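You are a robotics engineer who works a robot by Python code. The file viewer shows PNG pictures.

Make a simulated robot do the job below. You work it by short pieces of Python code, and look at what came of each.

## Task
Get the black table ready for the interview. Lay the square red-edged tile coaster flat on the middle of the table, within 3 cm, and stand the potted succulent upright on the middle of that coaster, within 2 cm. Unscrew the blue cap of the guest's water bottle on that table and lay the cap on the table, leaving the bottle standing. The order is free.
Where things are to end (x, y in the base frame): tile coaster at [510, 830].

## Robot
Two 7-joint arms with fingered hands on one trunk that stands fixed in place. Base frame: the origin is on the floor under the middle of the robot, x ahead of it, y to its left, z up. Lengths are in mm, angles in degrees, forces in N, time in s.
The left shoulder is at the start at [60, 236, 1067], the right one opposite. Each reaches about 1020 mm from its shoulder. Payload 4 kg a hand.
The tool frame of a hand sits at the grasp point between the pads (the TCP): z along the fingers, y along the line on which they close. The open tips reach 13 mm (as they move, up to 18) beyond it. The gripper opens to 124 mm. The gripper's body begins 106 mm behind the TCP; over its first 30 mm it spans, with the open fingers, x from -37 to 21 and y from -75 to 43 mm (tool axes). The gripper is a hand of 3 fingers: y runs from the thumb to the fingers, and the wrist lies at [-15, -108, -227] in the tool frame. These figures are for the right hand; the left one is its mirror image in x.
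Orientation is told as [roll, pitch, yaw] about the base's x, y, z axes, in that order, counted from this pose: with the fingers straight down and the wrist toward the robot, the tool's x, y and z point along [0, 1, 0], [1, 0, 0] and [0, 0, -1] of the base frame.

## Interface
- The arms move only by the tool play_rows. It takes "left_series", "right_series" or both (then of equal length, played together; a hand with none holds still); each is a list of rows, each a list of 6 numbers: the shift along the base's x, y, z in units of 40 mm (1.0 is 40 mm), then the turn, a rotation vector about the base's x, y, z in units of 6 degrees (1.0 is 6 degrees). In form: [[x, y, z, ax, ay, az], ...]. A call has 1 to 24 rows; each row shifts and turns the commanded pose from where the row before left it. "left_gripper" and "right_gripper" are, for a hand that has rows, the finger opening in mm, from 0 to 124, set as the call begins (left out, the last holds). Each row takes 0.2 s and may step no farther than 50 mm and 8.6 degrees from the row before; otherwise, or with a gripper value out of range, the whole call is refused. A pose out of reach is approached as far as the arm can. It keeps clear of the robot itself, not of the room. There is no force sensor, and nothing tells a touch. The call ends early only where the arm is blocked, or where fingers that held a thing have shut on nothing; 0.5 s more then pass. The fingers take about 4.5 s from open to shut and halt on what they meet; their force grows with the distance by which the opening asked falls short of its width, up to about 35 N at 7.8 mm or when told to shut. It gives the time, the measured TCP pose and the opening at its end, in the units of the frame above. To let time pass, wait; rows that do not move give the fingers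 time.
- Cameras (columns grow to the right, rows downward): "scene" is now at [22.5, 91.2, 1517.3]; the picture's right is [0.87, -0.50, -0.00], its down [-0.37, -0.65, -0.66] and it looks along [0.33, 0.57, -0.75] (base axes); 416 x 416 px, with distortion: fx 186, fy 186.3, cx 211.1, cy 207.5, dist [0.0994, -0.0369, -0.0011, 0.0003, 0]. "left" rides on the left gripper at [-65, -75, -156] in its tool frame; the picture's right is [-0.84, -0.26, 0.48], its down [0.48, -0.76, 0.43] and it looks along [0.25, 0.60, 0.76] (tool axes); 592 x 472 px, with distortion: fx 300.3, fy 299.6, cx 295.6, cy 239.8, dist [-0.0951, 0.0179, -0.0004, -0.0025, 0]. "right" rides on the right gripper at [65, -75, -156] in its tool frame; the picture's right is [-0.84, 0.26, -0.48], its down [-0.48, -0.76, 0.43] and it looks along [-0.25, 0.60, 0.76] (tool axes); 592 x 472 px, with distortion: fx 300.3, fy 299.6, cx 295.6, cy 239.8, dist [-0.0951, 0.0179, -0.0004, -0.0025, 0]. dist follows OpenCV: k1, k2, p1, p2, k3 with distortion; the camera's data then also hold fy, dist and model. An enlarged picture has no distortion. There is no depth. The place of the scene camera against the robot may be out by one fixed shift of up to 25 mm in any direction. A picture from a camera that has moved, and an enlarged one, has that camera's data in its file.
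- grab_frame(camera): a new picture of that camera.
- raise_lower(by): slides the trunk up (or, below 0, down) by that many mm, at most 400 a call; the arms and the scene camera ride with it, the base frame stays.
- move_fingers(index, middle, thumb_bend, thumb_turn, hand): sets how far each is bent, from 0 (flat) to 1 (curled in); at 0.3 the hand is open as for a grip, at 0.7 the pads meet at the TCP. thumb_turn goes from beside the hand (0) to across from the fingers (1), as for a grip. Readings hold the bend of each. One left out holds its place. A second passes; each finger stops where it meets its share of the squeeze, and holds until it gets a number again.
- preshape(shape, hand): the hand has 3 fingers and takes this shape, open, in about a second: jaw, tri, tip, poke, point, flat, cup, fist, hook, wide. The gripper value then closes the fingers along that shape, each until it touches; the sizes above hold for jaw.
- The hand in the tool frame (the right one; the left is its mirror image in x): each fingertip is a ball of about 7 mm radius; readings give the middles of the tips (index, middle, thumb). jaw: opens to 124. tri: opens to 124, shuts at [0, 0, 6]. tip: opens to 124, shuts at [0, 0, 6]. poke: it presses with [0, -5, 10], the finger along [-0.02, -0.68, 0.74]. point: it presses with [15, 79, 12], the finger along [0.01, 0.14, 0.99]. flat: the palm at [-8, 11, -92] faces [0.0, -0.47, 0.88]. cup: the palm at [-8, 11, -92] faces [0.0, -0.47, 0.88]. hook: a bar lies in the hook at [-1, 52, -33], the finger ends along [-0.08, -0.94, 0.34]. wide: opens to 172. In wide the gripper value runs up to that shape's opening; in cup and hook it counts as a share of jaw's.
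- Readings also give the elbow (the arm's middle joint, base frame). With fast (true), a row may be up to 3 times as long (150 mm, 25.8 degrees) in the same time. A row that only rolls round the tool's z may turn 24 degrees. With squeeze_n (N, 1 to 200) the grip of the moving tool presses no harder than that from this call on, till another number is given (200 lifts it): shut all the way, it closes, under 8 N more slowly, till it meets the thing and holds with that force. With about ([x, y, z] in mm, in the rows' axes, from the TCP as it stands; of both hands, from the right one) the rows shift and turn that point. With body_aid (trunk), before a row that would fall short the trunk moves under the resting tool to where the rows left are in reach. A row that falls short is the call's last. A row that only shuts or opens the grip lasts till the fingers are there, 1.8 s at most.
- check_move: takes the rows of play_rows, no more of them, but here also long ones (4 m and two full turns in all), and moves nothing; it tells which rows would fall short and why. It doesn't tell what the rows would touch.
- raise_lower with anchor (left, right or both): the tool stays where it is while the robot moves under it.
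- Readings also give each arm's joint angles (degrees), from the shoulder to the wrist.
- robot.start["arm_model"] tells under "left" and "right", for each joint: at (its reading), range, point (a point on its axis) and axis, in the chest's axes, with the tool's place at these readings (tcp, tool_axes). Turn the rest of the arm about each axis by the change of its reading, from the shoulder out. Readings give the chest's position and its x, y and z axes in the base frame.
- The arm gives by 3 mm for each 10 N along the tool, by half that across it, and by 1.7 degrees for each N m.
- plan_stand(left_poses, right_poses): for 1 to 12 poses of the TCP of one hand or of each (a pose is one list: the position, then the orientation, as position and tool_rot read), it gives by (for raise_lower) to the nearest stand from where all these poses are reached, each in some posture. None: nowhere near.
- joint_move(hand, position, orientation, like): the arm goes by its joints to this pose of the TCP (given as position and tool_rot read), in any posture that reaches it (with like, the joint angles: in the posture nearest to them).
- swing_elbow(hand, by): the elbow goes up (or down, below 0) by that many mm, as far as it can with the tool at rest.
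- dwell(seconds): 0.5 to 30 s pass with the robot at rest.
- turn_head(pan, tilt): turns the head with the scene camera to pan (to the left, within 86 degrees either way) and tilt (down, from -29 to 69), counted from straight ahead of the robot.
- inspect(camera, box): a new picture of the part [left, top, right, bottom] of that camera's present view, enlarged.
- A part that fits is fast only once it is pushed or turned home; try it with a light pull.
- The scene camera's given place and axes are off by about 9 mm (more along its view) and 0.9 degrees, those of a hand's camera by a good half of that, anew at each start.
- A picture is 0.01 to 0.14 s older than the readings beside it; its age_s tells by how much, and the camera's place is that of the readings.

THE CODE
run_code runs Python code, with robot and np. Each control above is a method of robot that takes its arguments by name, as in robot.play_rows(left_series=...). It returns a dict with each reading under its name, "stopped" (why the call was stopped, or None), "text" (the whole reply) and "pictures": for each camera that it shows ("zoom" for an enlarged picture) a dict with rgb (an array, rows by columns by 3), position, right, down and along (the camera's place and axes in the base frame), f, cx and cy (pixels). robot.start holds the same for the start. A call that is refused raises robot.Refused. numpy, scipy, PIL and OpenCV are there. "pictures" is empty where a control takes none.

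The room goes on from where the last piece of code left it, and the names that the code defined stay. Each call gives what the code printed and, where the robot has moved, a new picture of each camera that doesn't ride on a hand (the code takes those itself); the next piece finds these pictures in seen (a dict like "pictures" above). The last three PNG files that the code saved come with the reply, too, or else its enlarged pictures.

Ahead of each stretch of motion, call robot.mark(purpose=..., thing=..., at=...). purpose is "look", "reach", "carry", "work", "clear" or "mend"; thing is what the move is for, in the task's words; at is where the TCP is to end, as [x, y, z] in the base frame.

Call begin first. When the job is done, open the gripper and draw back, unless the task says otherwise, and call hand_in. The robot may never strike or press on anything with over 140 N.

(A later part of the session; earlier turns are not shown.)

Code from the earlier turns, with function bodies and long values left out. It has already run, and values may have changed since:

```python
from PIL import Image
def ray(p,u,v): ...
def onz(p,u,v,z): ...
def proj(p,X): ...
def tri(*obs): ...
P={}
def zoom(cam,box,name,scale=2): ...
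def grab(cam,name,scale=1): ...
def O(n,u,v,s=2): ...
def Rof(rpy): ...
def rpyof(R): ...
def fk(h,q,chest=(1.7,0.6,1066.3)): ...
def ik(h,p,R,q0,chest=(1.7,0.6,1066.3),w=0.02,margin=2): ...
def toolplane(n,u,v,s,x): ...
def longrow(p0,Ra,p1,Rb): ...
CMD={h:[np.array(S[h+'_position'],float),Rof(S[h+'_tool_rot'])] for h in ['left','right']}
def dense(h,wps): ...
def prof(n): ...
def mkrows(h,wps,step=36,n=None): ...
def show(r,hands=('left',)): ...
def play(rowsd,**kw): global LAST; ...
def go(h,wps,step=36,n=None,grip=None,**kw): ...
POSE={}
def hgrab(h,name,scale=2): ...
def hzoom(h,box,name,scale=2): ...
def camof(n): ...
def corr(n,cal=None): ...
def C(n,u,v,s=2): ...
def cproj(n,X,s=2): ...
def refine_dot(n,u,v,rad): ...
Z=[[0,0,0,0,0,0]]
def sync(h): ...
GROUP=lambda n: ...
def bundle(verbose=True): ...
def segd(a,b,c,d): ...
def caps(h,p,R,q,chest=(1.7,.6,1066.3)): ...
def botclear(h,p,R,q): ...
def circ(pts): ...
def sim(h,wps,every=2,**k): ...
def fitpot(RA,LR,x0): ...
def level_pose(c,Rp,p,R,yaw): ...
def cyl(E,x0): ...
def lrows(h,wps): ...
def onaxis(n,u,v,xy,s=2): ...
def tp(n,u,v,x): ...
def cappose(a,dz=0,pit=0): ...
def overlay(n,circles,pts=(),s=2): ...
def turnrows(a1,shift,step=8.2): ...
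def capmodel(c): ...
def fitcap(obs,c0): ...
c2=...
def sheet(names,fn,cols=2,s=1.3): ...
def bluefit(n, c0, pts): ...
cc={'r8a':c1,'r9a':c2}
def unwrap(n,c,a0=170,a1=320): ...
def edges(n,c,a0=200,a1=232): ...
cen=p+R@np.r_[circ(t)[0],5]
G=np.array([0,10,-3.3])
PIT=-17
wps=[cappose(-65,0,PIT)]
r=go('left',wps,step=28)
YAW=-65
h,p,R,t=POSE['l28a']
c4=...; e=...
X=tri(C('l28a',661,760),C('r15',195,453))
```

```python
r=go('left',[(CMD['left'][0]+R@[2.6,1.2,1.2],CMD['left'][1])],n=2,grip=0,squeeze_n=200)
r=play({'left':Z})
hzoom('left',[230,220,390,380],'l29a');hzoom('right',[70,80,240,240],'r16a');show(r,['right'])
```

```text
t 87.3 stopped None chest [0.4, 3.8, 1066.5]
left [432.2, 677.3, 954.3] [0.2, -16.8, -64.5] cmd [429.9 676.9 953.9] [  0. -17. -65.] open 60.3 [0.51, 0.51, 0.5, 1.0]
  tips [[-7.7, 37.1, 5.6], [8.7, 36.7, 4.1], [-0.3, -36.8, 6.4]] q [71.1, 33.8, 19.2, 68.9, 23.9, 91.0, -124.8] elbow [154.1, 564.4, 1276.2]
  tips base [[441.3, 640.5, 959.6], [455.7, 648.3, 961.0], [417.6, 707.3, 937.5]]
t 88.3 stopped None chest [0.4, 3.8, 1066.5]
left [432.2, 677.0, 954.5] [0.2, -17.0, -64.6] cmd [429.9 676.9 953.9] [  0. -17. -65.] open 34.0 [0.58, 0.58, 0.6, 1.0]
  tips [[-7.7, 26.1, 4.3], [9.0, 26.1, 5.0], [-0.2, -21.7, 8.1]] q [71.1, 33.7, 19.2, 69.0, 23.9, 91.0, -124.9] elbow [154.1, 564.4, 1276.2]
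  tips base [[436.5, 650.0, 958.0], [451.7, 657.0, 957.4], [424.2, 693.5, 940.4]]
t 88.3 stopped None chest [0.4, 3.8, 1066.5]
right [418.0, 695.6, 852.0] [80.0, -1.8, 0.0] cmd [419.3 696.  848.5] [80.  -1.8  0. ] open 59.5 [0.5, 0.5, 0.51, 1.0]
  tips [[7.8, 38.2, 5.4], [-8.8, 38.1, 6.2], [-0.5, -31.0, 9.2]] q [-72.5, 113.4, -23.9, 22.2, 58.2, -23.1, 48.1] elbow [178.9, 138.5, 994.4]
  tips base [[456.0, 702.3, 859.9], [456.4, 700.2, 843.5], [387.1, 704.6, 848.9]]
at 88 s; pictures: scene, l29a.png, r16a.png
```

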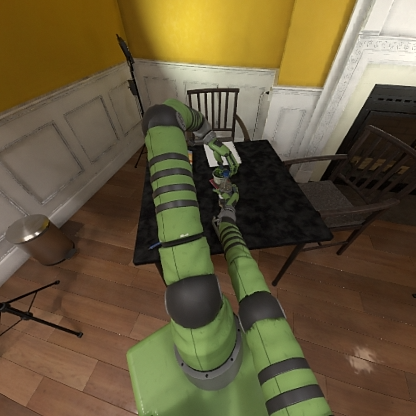

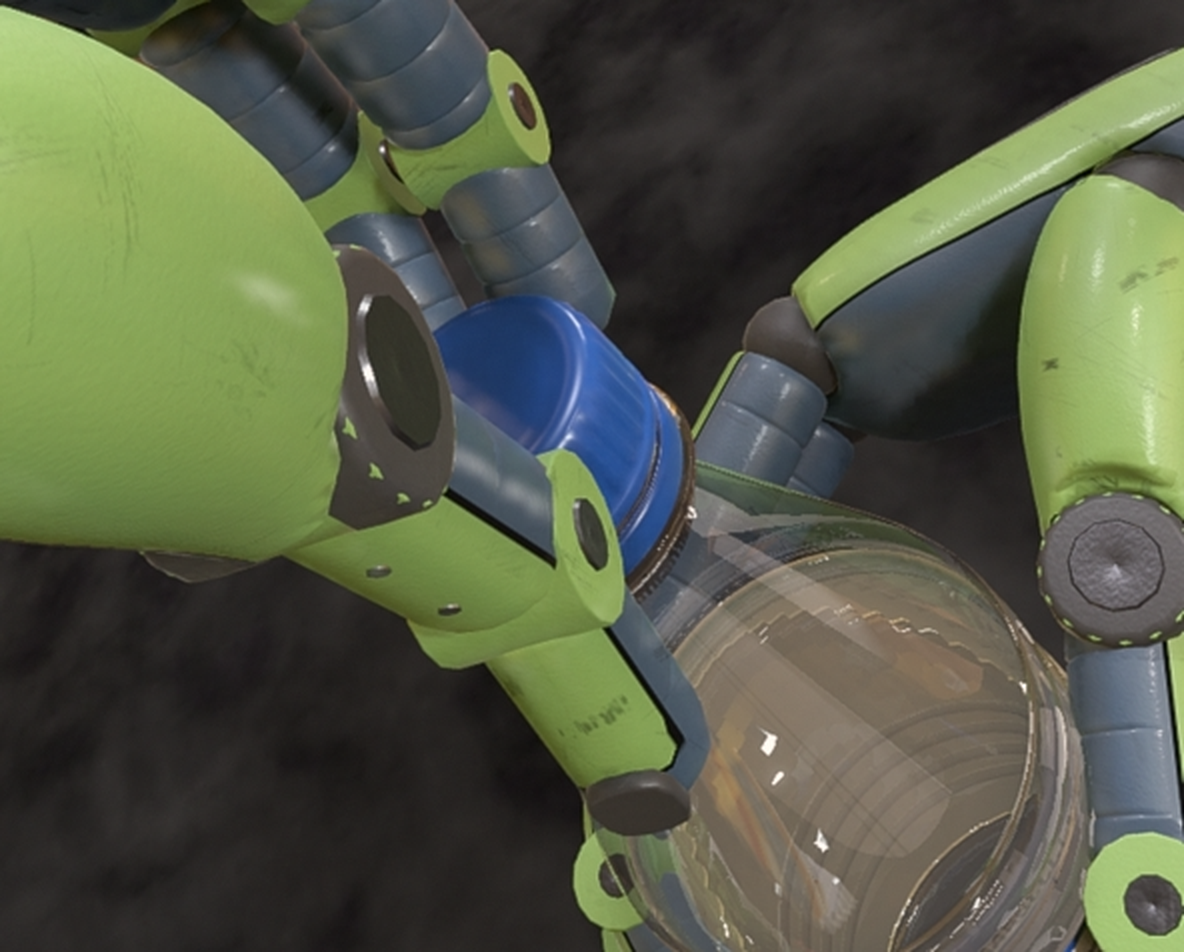

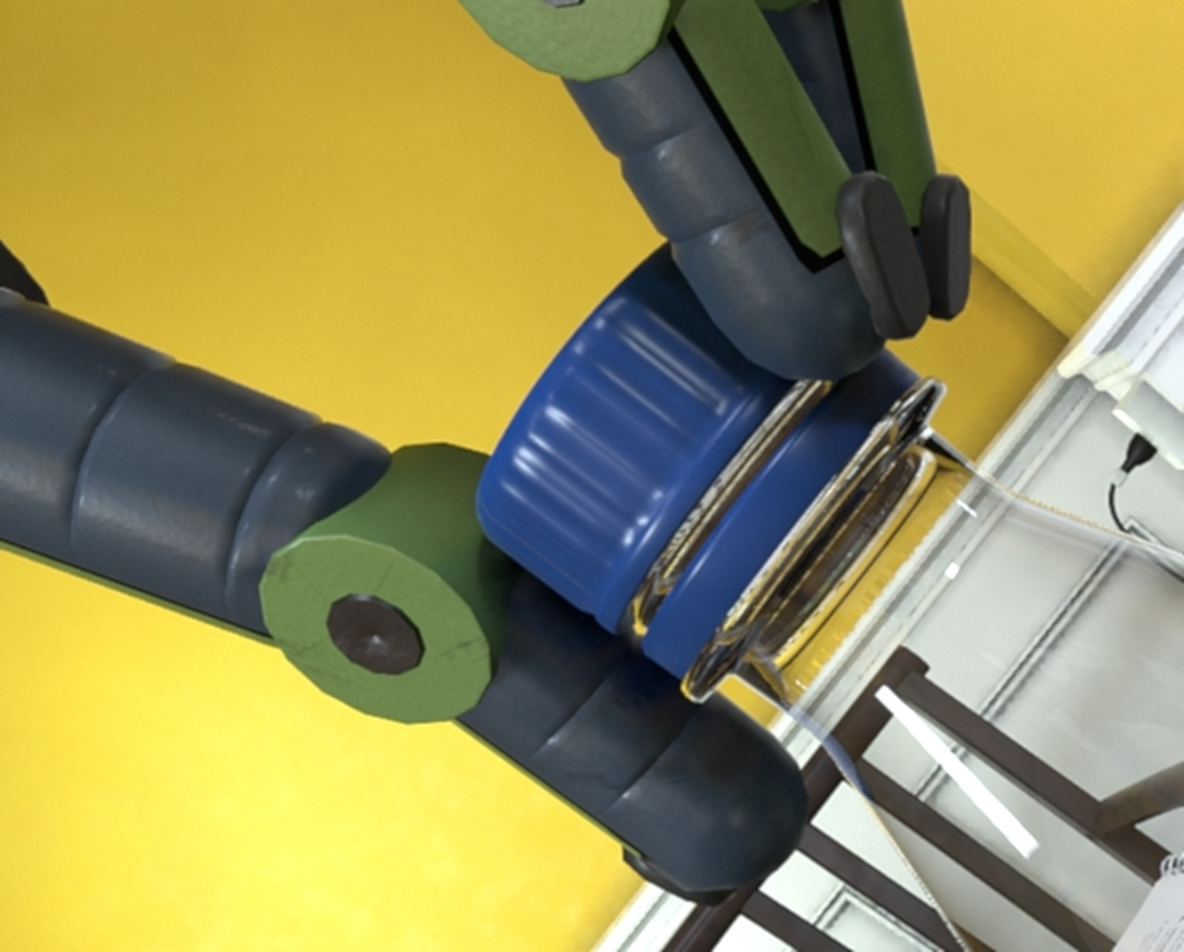

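```python
def turnrows(a1,shift,step=8.2):
    a0=YAW;n=1
    while np.diff(prof(n)).max()*abs(a1-a0)>step:n+=1
    c=CMD['left'][0]+CMD['left'][1]@G
    return lrows('left',[(c+np.array(shift)*s-Rof([0,PIT,a0+(a1-a0)*s])@G,[0,PIT,a0+(a1-a0)*s]) for s in prof(n)[1:]])
hzoom('right',[120,105,220,200],'r16z')
robot.mark(purpose='work',thing='blue cap',at=[444,668,957])
r=play({'left':turnrows(-34,[0,0,.6],8.2)});YAW=-34
hzoom('left',[230,220,390,380],'l30a');hzoom('right',[70,80,240,240],'r17a');hzoom('right',[120,105,220,200],'r17z')
h,p,R,t=POSE['l30a'];print(p+R@G);show(r,['right'])
sheet(['l29a','l30a','r16z','r17z'],'cmp.png')
```

```text
t 90.1 stopped None chest [0.2, 3.4, 1066.5]
left [427.9, 673.9, 955.7] [-0.6, -17.3, -34.5] cmd [426.4 673.9 954.5] [  0. -17. -34.] open 27.2 [0.6, 0.57, 0.62, 1.0]
  tips [[-9.6, 21.8, 5.1], [9.9, 27.1, 6.2], [5.9, -14.4, 8.4]] q [77.7, 22.0, 18.1, 90.1, 41.4, 66.9, -120.0] elbow [110.9, 524.1, 1336.9]
  tips base [[440.8, 653.3, 957.4], [456.3, 666.3, 957.7], [421.9, 685.1, 943.3]]
[435.  669.1 961.8]
t 90.1 stopped None chest [0.2, 3.4, 1066.5]
right [419.1, 695.5, 851.5] [80.1, -1.7, 0.7] cmd [419.3 696.  848.5] [80.  -1.8  0. ] open 59.5 [0.5, 0.5, 0.51, 1.0]
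  tips [[7.8, 38.2, 5.4], [-8.8, 38.1, 6.2], [0.4, -30.4, 8.7]] q [-72.1, 113.6, -24.3, 21.6, 57.2, -22.1, 49.1] elbow [183.1, 134.7, 997.9]
  tips base [[457.0, 702.6, 859.4], [457.4, 700.6, 842.9], [388.6, 703.8, 849.5]]
at 90 s; pictures: scene, r17a.png, r17z.png, cmp.png
```

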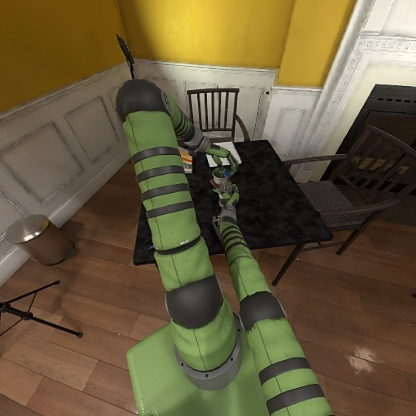

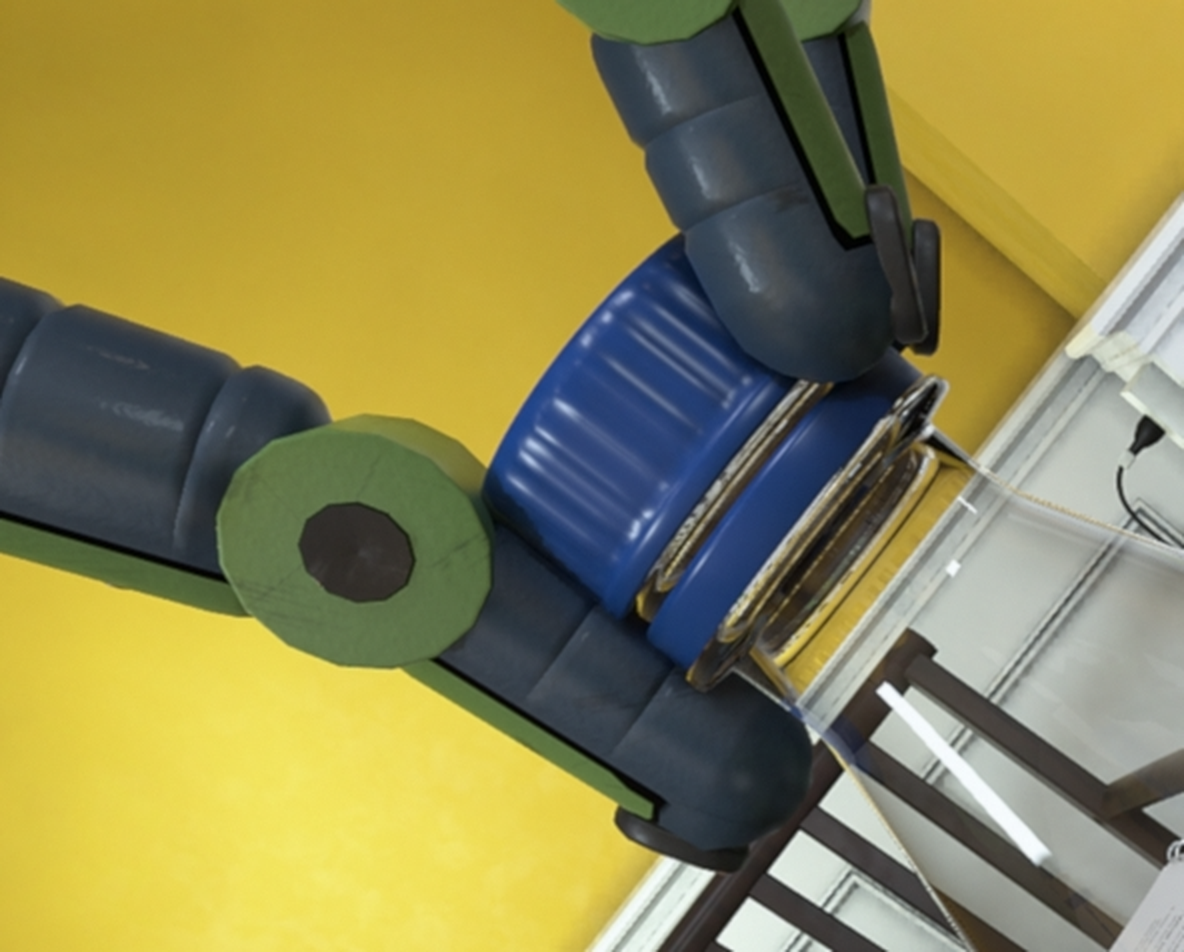

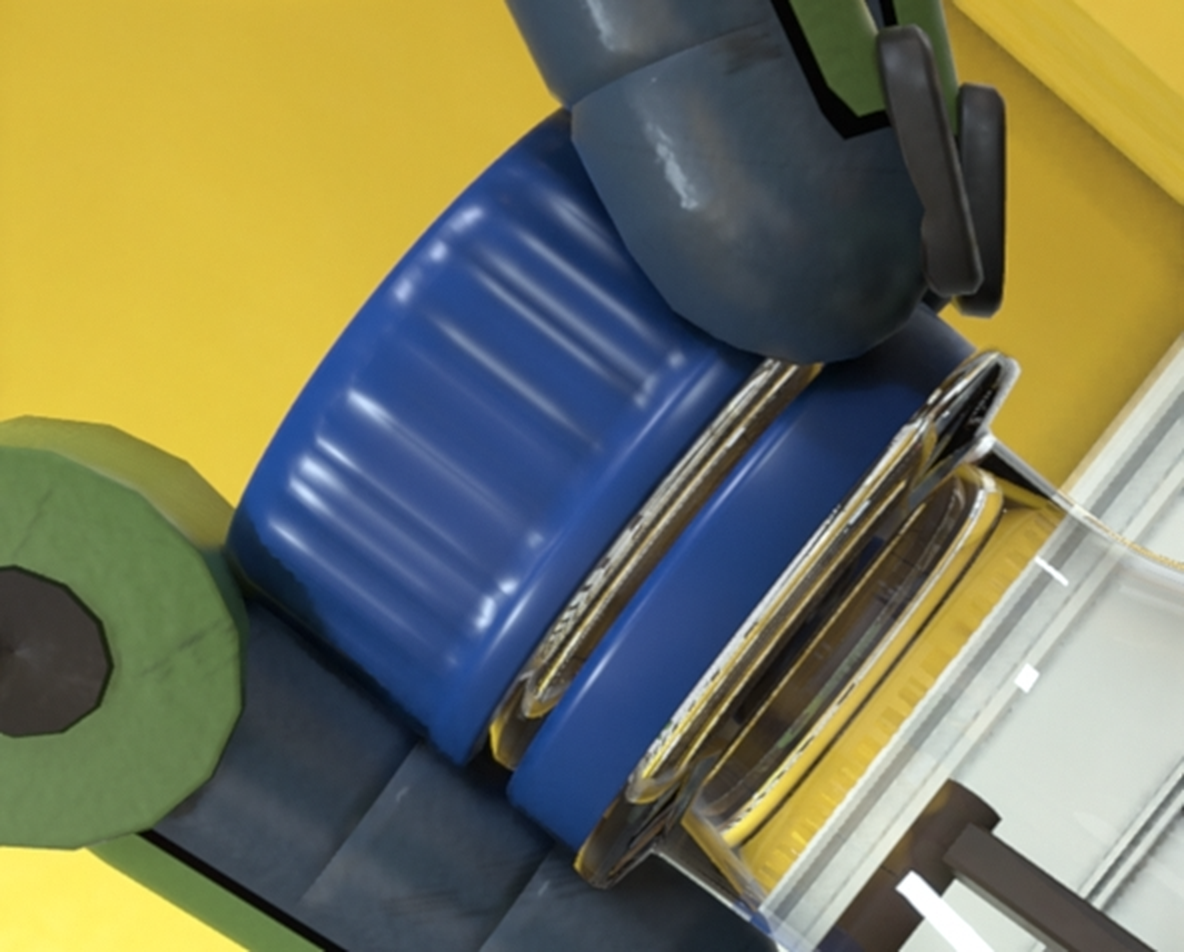

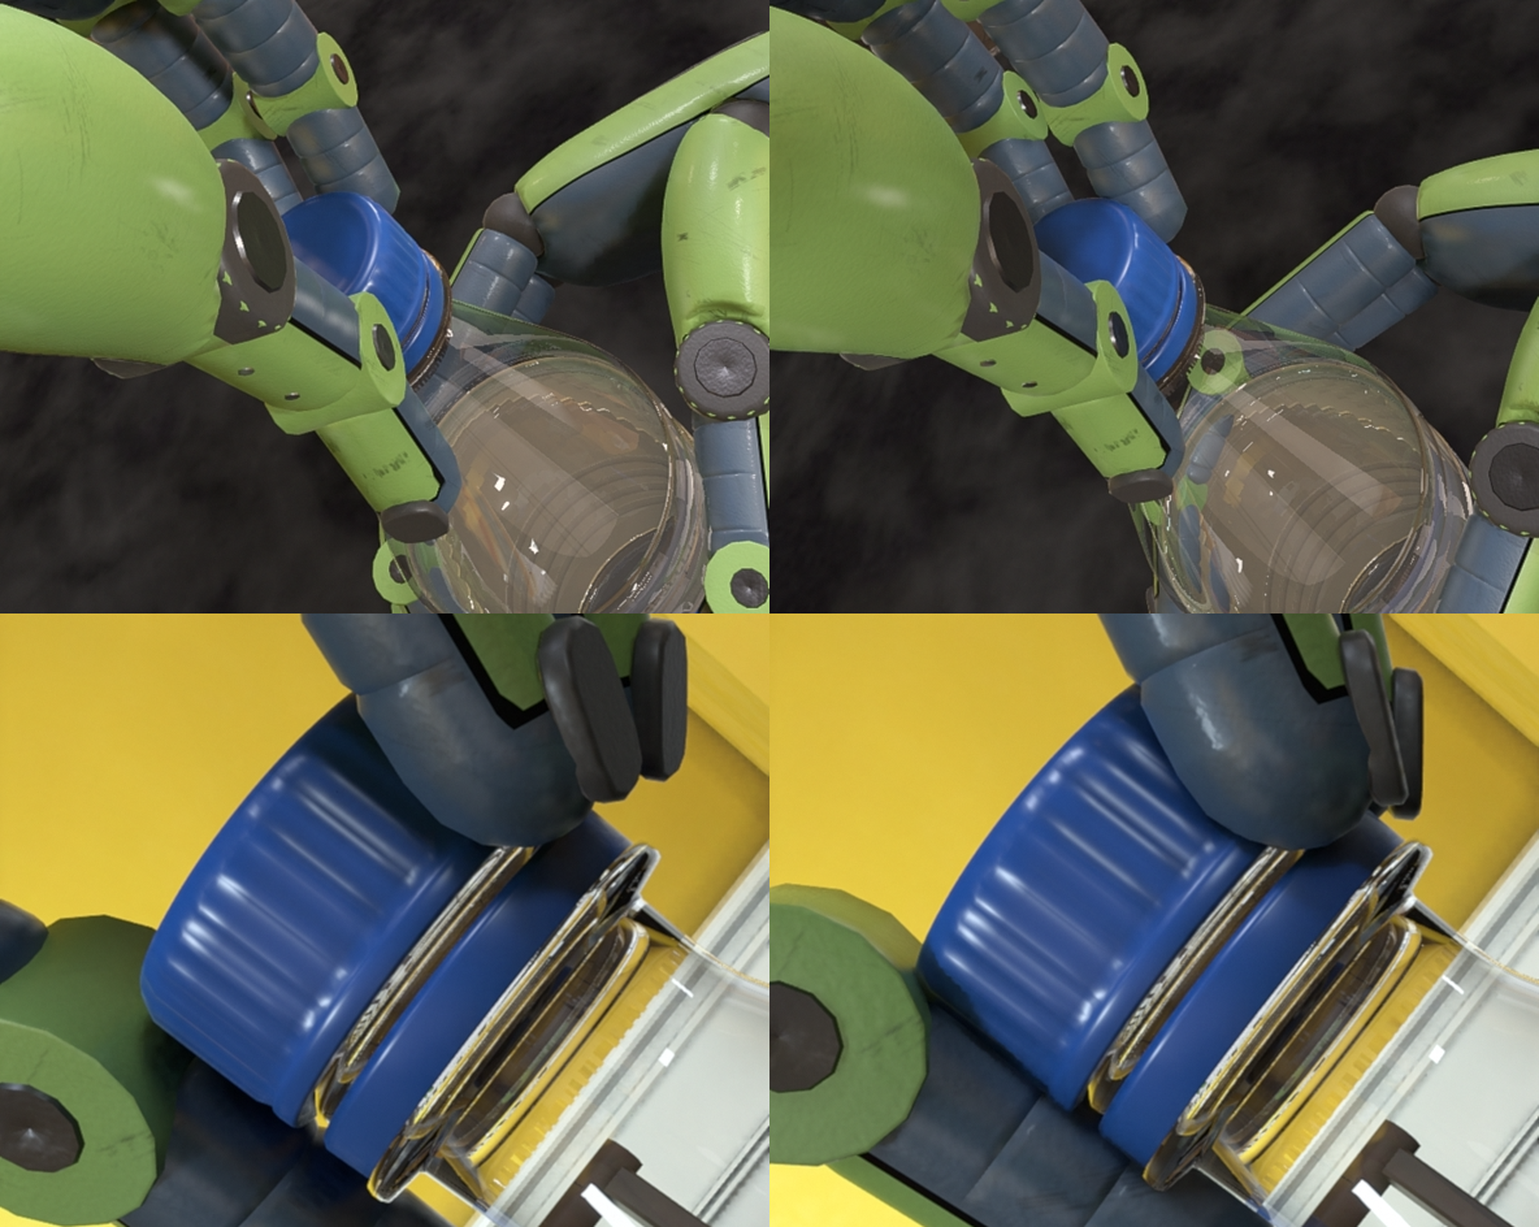

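```python
r=play({'left':turnrows(-12,[0,0,.8],7.5)});YAW=-12
hzoom('left',[230,220,390,380],'l31a');hzoom('right',[70,80,240,240],'r18a');hzoom('right',[120,105,220,200],'r18z')
h,p,R,t=POSE['l31a'];print(p+R@G);show(r,['right'])
sheet(['l30a','l31a','r17z','r18z'],'cmp.png')
```

```text
time_s: 91.8
left_position: [433.0, 667.5, 959.0]
left_tool_rot: [-0.4, -17.2, -12.3]
left_opening: 0.1
left_shape: jaw
left_bend: [0.71, 0.71, 0.7, 0.96]
left_fingertips: [[-3.0, 5.9, 4.1], [8.6, 3.7, 2.3], [-11.9, 5.5, 4.8]]
left_joint angles: [79.8, 13.3, 18.6, 105.1, 58.3, 48.1, -120.4]
left_elbow: [95.0, 478.9, 1381.3]
right_position: [410.0, 697.9, 851.8]
right_tool_rot: [79.1, -3.2, 0.5]
right_opening: 58.7
right_shape: jaw
right_bend: [0.5, 0.5, 0.51, 1.0]
right_fingertips: [[9.0, 36.7, 4.9], [-8.8, 38.1, 6.2], [-2.1, -31.0, 8.6]]
right_joint angles: [-73.0, 113.4, -23.7, 22.1, 58.9, -23.1, 45.9]
right_elbow: [179.4, 138.8, 1002.8]
left joints allow a turn about the tool's z of: [150.0, -60.0]
trunk travel left (down, up): [-429.0, 161.0]
chest position: [0.2, 3.5, 1066.4]
chest axes: [[1.0, -0.0003, -0.0007], [0.0002, 1.0, -0.0026], [0.0007, 0.0026, 1.0]]
head pan, tilt: [60.3, 48.6]
stopped in row 4 (left hand): the held thing left the tool; the commanded pose is now the measured one
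t 91.8 stopped stopped in row 4 (left hand): the held thing left the tool; the commanded pose is now the measured one chest [0.2, 3.5, 1066.4]
left [433.0, 667.5, 959.0] [-0.4, -17.2, -12.3] cmd [425.1 670.9 955.3] [  0. -17. -12.] open 0.1 [0.71, 0.71, 0.7, 0.96]
  tips [[-3.0, 5.9, 4.1], [8.6, 3.7, 2.3], [-11.9, 5.5, 4.8]] q [79.8, 13.3, 18.6, 105.1, 58.3, 48.1, -120.4] elbow [95.0, 478.9, 1381.3]
  tips base [[439.0, 663.1, 956.8], [439.0, 675.0, 957.8], [437.0, 654.4, 956.1]]
[441.4 665.7 965.1]
t 91.8 stopped stopped in row 4 (left hand): the held thing left the tool; the commanded pose is now the measured one chest [0.2, 3.5, 1066.4]
right [410.0, 697.9, 851.8] [79.1, -3.2, 0.5] cmd [419.3 696.  848.5] [80.  -1.8  0. ] open 58.7 [0.5, 0.5, 0.51, 1.0]
  tips [[9.0, 36.7, 4.9], [-8.8, 38.1, 6.2], [-2.1, -31.0, 8.6]] q [-73.0, 113.4, -23.7, 22.1, 58.9, -23.1, 45.9] elbow [179.4, 138.8, 1002.8]
  tips base [[446.1, 704.7, 861.7], [448.5, 702.7, 844.1], [379.2, 705.7, 846.4]]
at 93 s; pictures: scene, r18a.png, r18z.png, cmp.png
```

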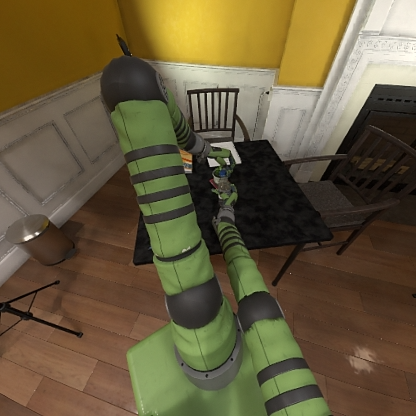

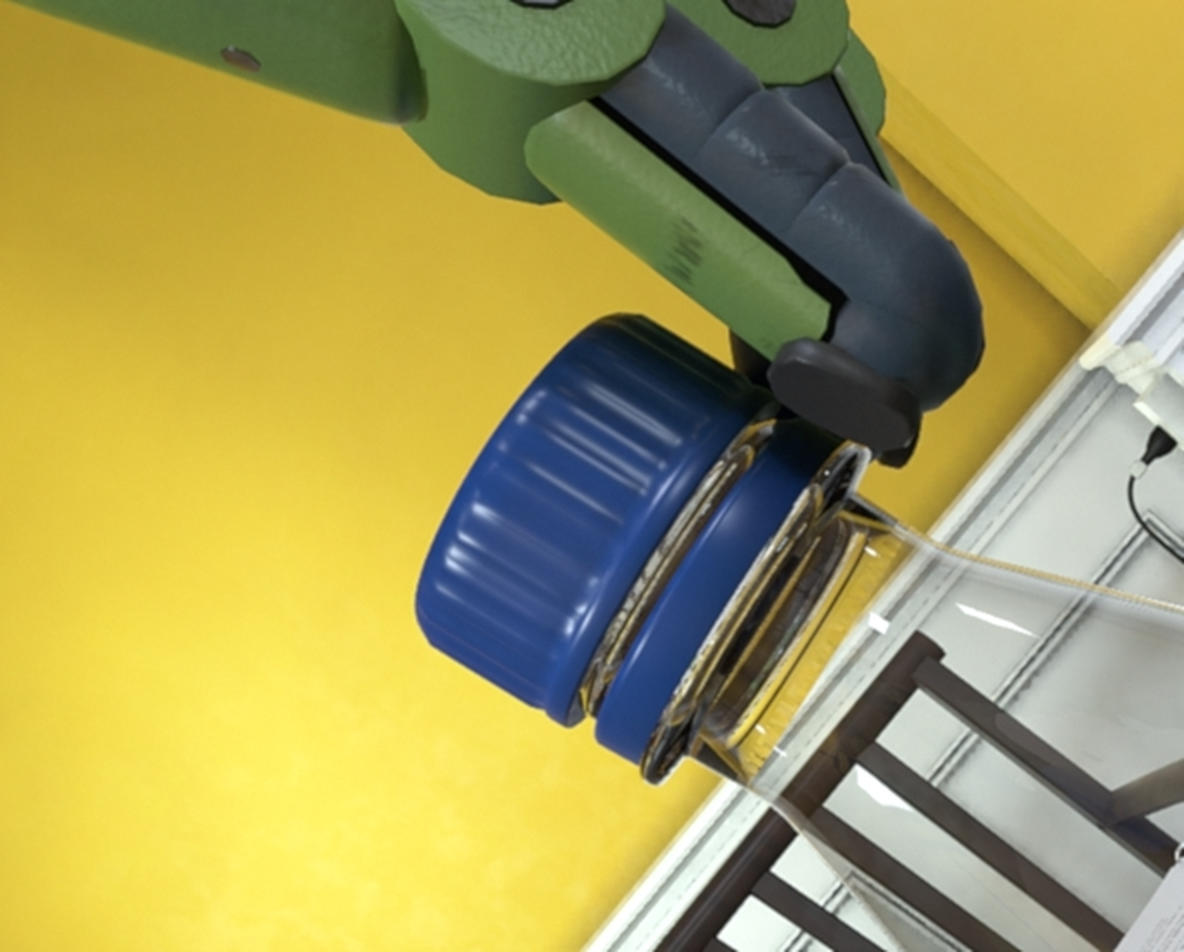

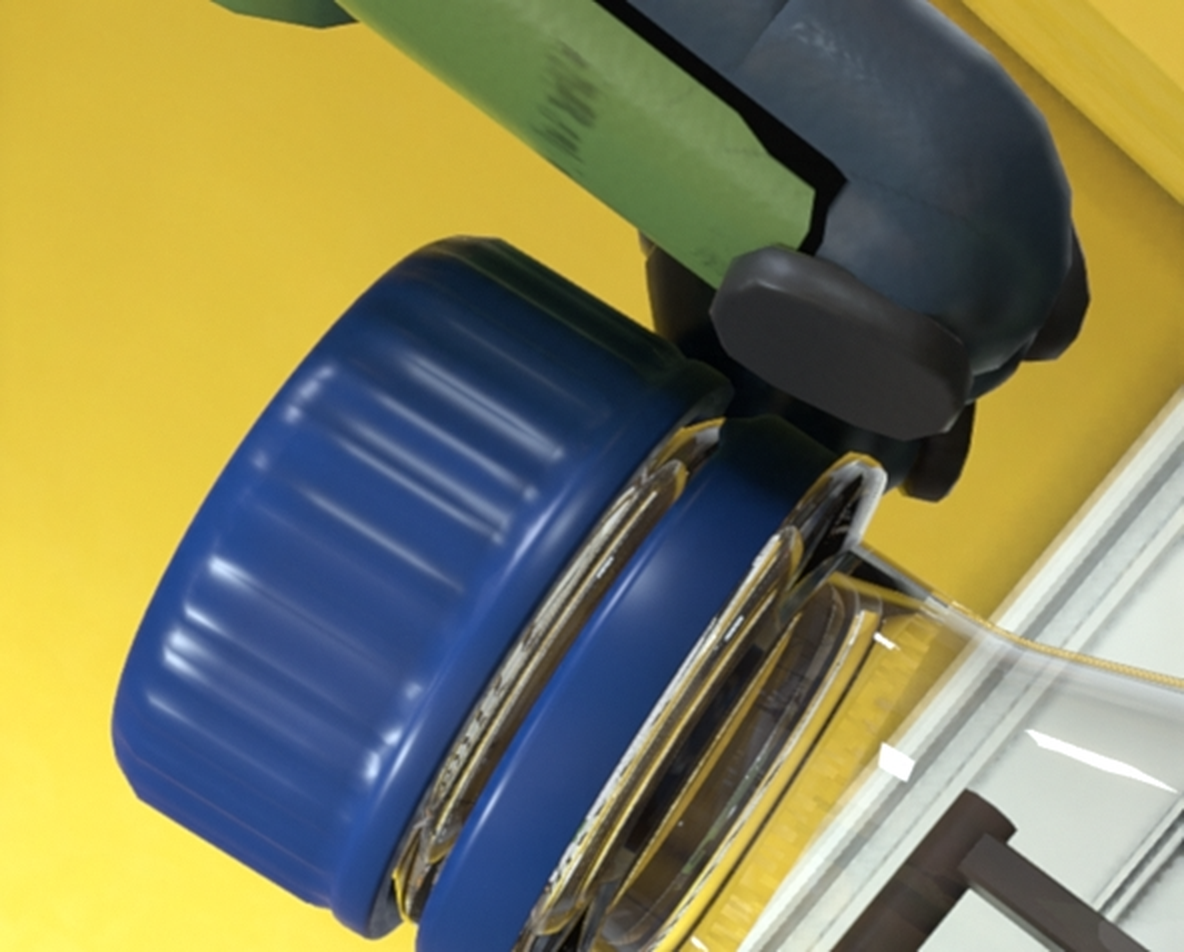

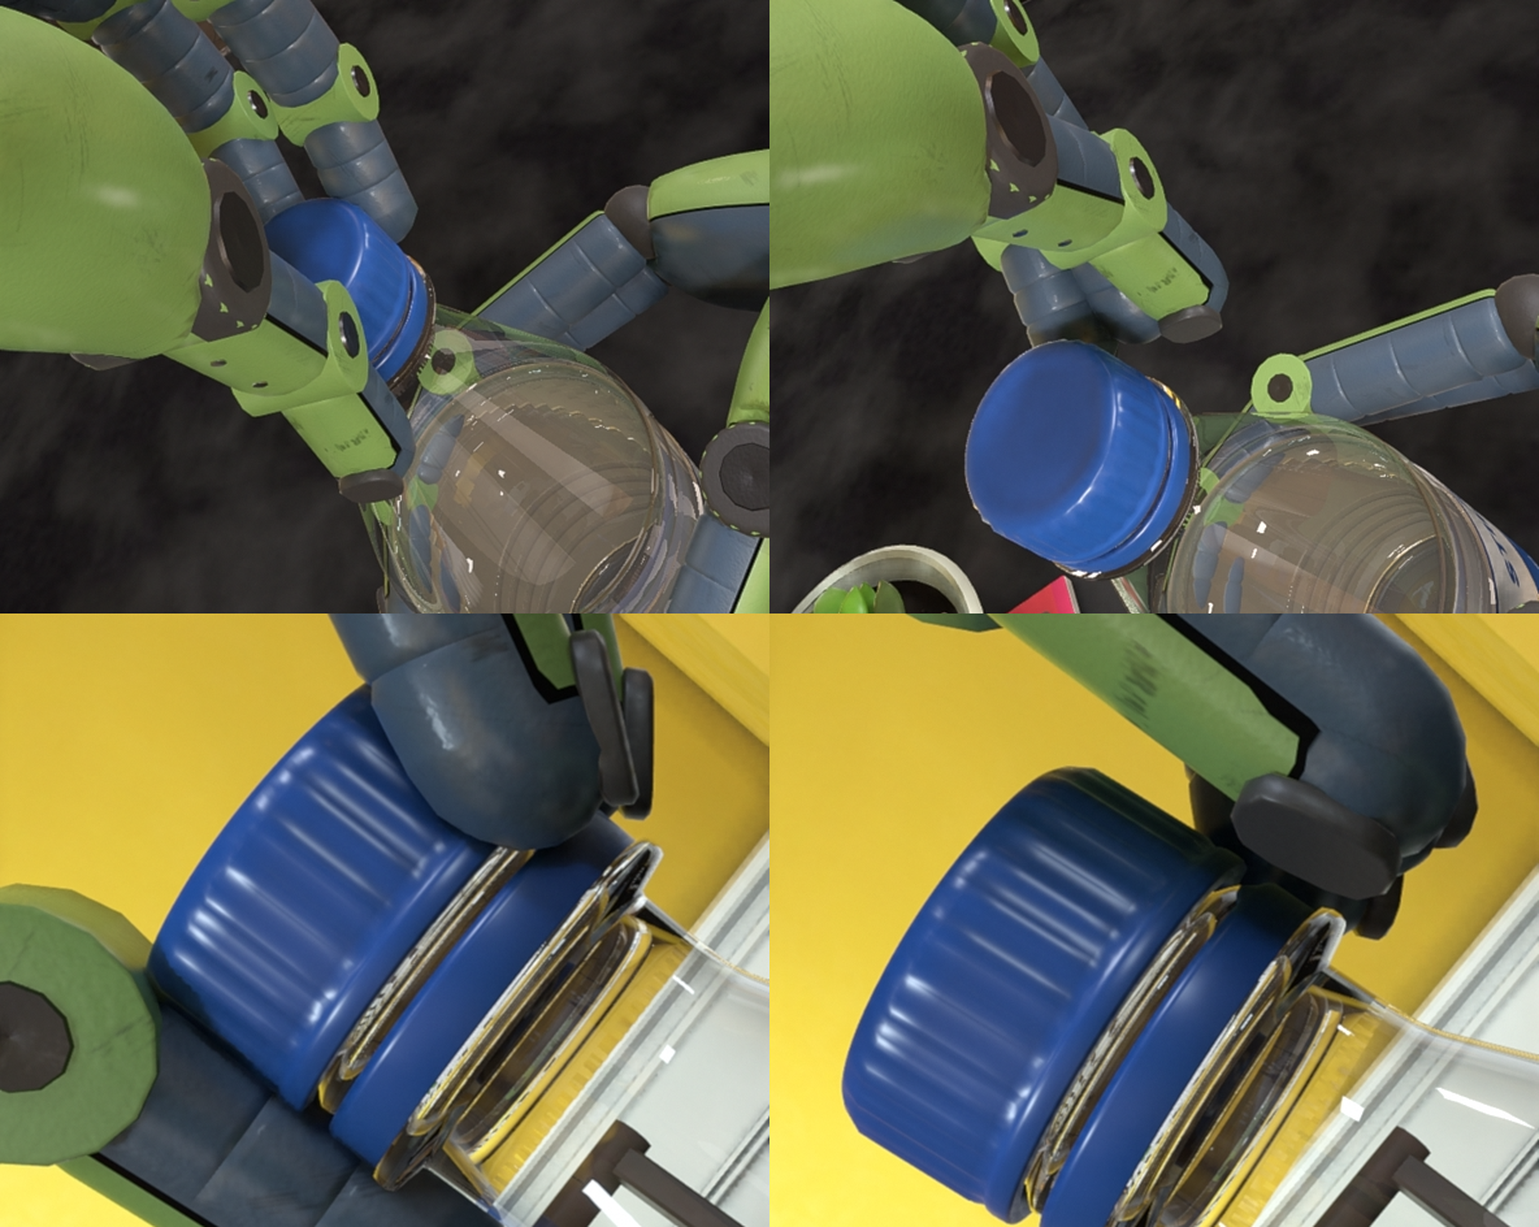

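```python
sync('left')
robot.mark(purpose='mend',thing='blue cap',at=[445,663,985])
r=go('left',[(CMD['left'][0]+[14,-4,8],[0,-17,-12.3]),(CMD['left'][0]+[14,-4,28],[0,-17,-12.3])],n=4)
hzoom('left',[230,220,450,440],'l32a');hzoom('right',[70,80,240,240],'r19a');hgrab('right','r19');show(r,['right'])
```

```text
t 94.0 stopped None chest [0.5, 3.7, 1066.5]
left [445.2, 664.6, 986.0] [0.2, -16.6, -12.1] cmd [447.  663.5 987. ] [  0.  -17.  -12.3] open 0.1 [0.67, 0.7, 0.7, 0.96]
  tips [[-3.2, 8.0, 8.2], [9.7, 5.2, 6.0], [-11.1, 4.6, 5.2]] q [77.8, 11.1, 18.6, 104.0, 56.5, 47.8, -116.0] elbow [97.3, 468.8, 1387.8]
  tips base [[454.3, 659.4, 980.4], [453.8, 672.7, 981.8], [448.7, 652.5, 982.3]]
t 94.0 stopped None chest [0.5, 3.7, 1066.5]
right [412.2, 697.2, 852.3] [79.5, -2.8, 0.4] cmd [419.3 696.  848.5] [80.  -1.8  0. ] open 58.3 [0.5, 0.5, 0.51, 1.0]
  tips [[8.9, 37.7, 4.4], [-8.8, 38.1, 6.2], [0.6, -30.0, 9.2]] q [-72.8, 113.4, -23.9, 22.1, 58.4, -23.1, 46.8] elbow [177.5, 142.2, 999.3]
  tips base [[449.4, 703.4, 862.1], [450.7, 702.0, 844.4], [382.2, 706.1, 849.7]]
at 95 s; pictures: scene, l32a.png, r19a.png, r19.png
```

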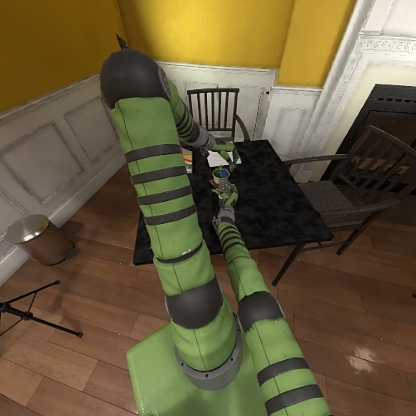

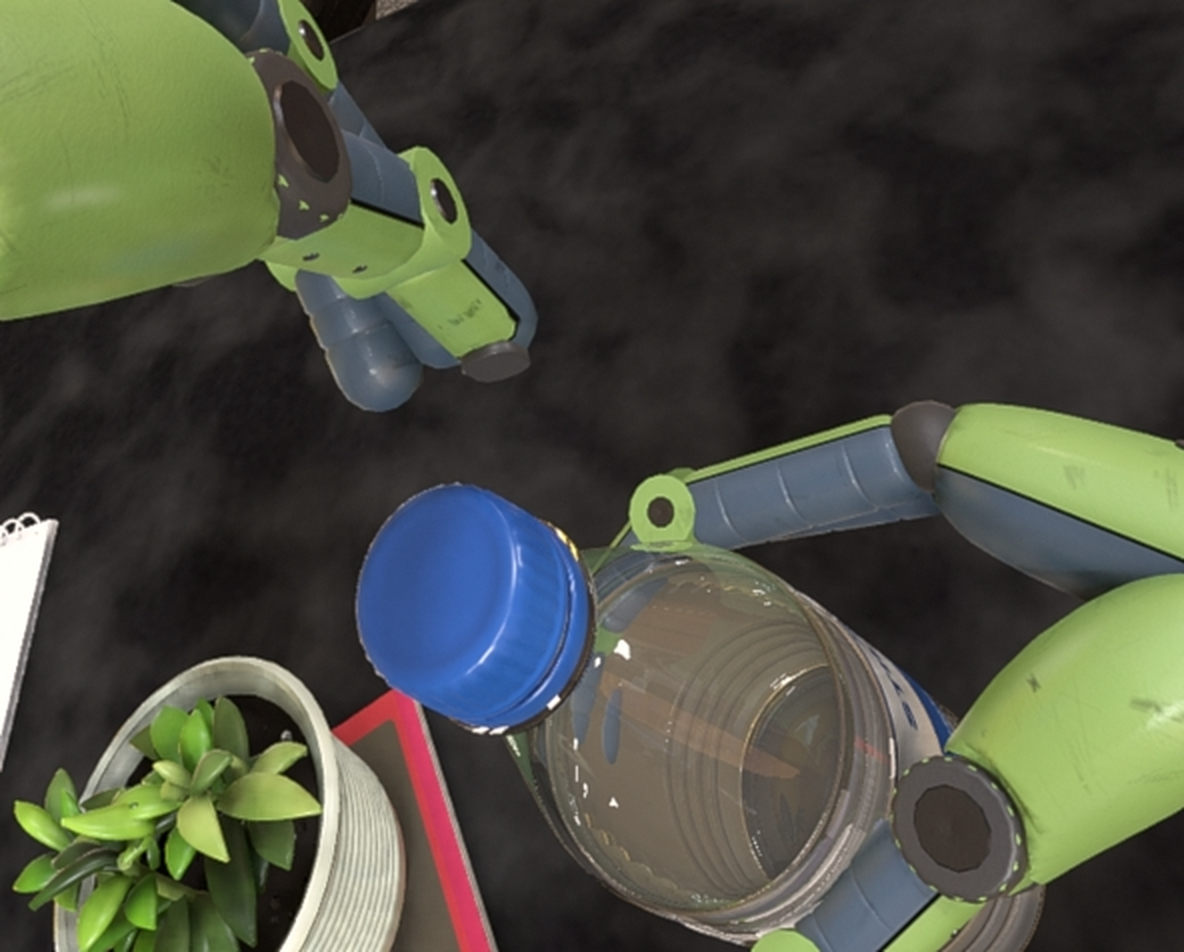

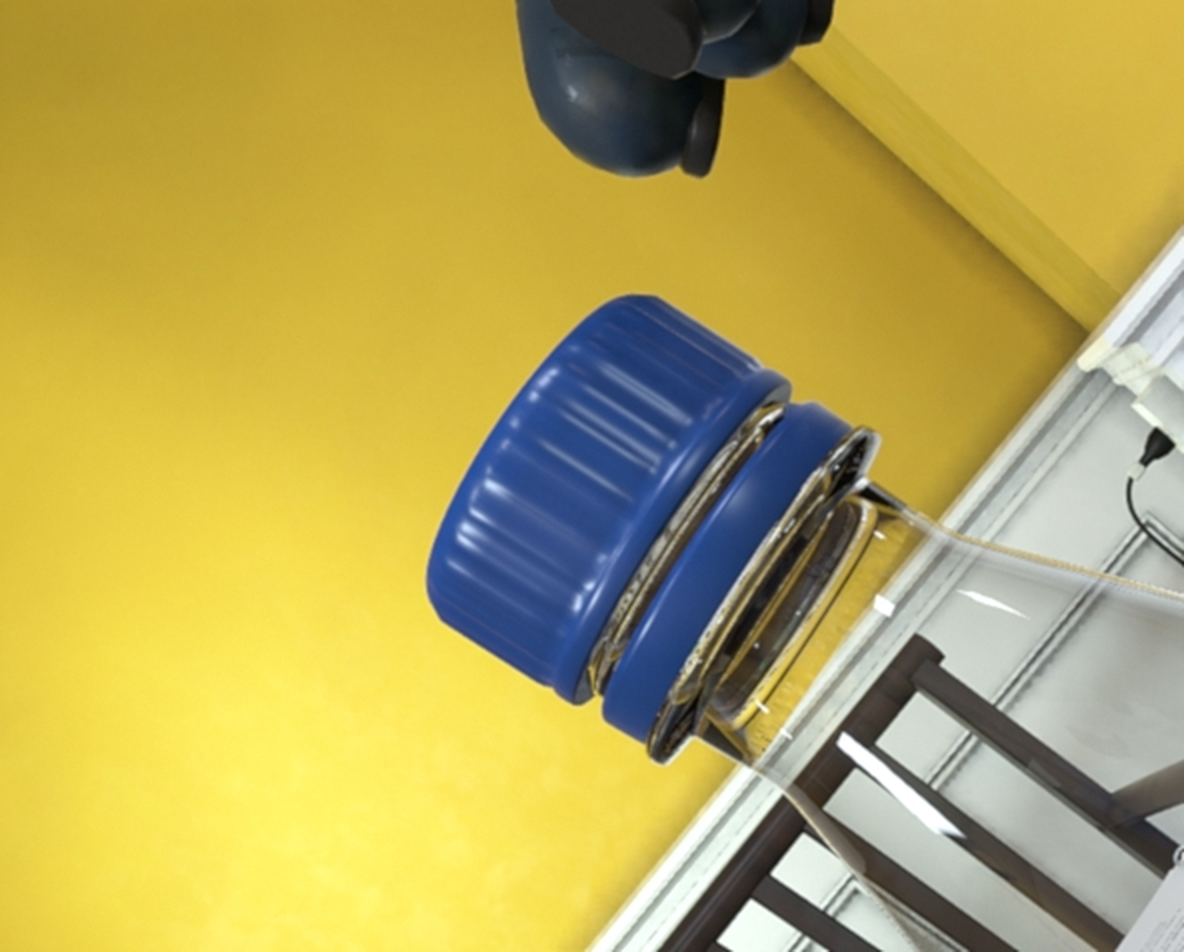

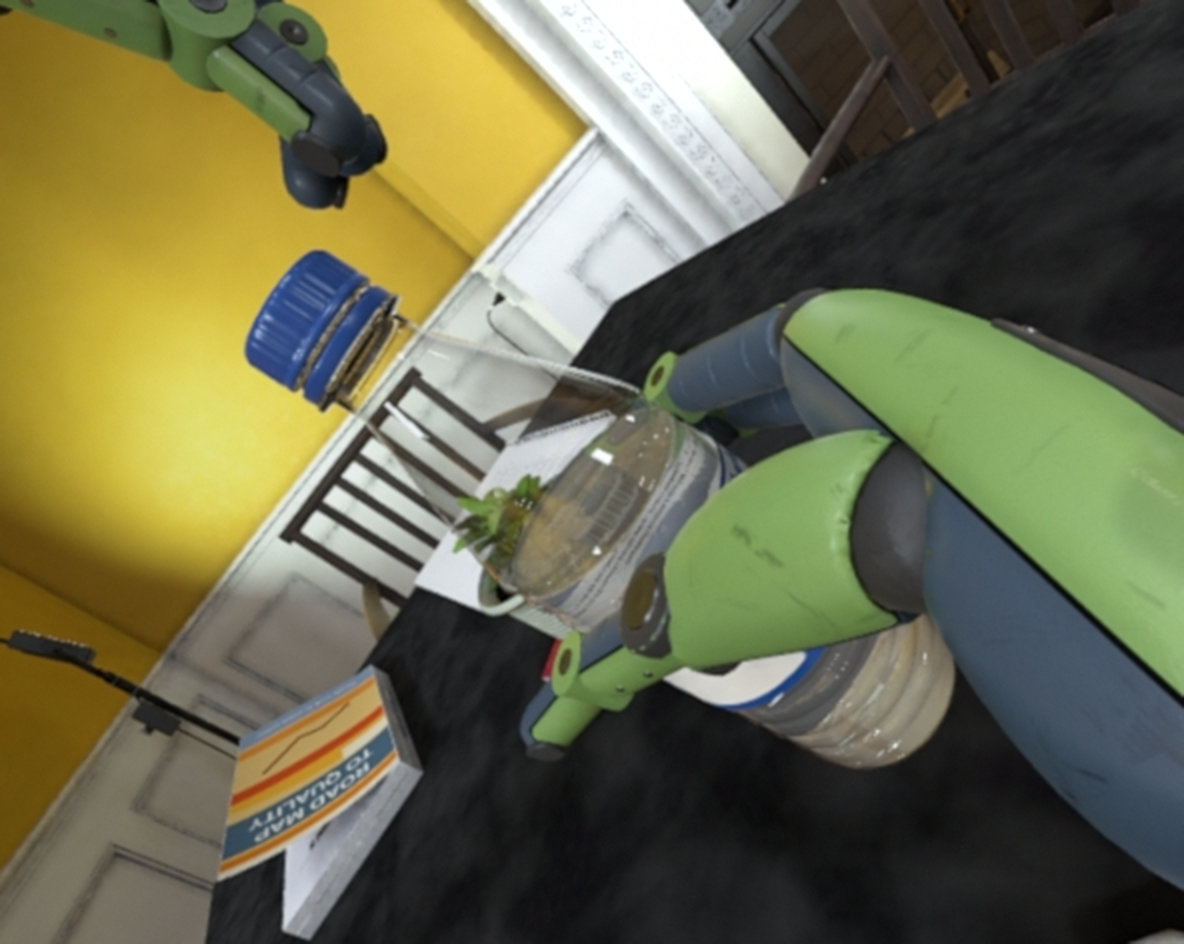

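```python
c5,e=fitcap({'l32a':[(357,600),(385,520),(455,484),(510,503),(380,675)],'r19a':[(427,580),(470,475),(560,350),(635,294),(710,332),(780,375),(565,701),(500,657)]},c2);print(c5,e)
cc['r19a']=fitcap({'r19a':[(427,580),(470,475),(560,350),(635,294),(710,332),(780,375),(565,701),(500,657)]},c5)[0]
cc['r17a']=fitcap({'r17a':[(484,490),(525,405),(610,295),(680,237),(612,619),(550,570)]},c2)[0]
cc['r16a']=fitcap({'r16a':[(476,503),(515,415),(600,300),(665,246),(610,634),(550,588)]},c2)[0]
for n in ['r13a','r16a','r17a','r19a']:
    e=edges(n,cc[n],210,230);print(n,e.tolist(),np.diff(e).round(2).tolist())
print(robot.check_move(right_series=Z)['text'])
Image.fromarray(np.concatenate([unwrap(n,cc[n]) for n in ['r8a','r13a','r16a','r17a','r19a']])).save('unw.png')
zoom('scene',[195,150,265,225],'s21',3)
a=Image.fromarray(P['r15']['rgb']).crop((220,160,500,420)).resize((700,650),Image.LANCZOS);b=Image.fromarray(P['r19']['rgb']).crop((220,160,500,420)).resize((700,650),Image.LANCZOS)
Image.fromarray(np.concatenate([a,b],1)).save('cmp.png')
```

```text
[426.  680.6 968.2] [ 0.4  0.2  0.7  0.5 -1.2  0.6  0.4 -0.8 -1.2 -0.2 -0.8 -0.9 -0.1]
r13a [-0.48, -12.75, -14.58, -18.55] [-12.27, -1.83, -3.97]
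r16a [-0.43, -12.9, -14.82, -18.85] [-12.47, -1.92, -4.03]
r17a [-0.33, -13.32, -15.28, -19.48] [-12.99, -1.96, -4.2]
r19a [-0.38, -12.48, -14.42, -18.35] [-12.1, -1.94, -3.93]
every row is in reach
right fingertips at the last pose, as now bent (base frame): [[451.0, 703.0, 860.0], [450.0, 702.0, 843.0], [383.0, 706.0, 850.0]]
at 98 s; pictures: scene, unw.png, s21.png, cmp.png
```

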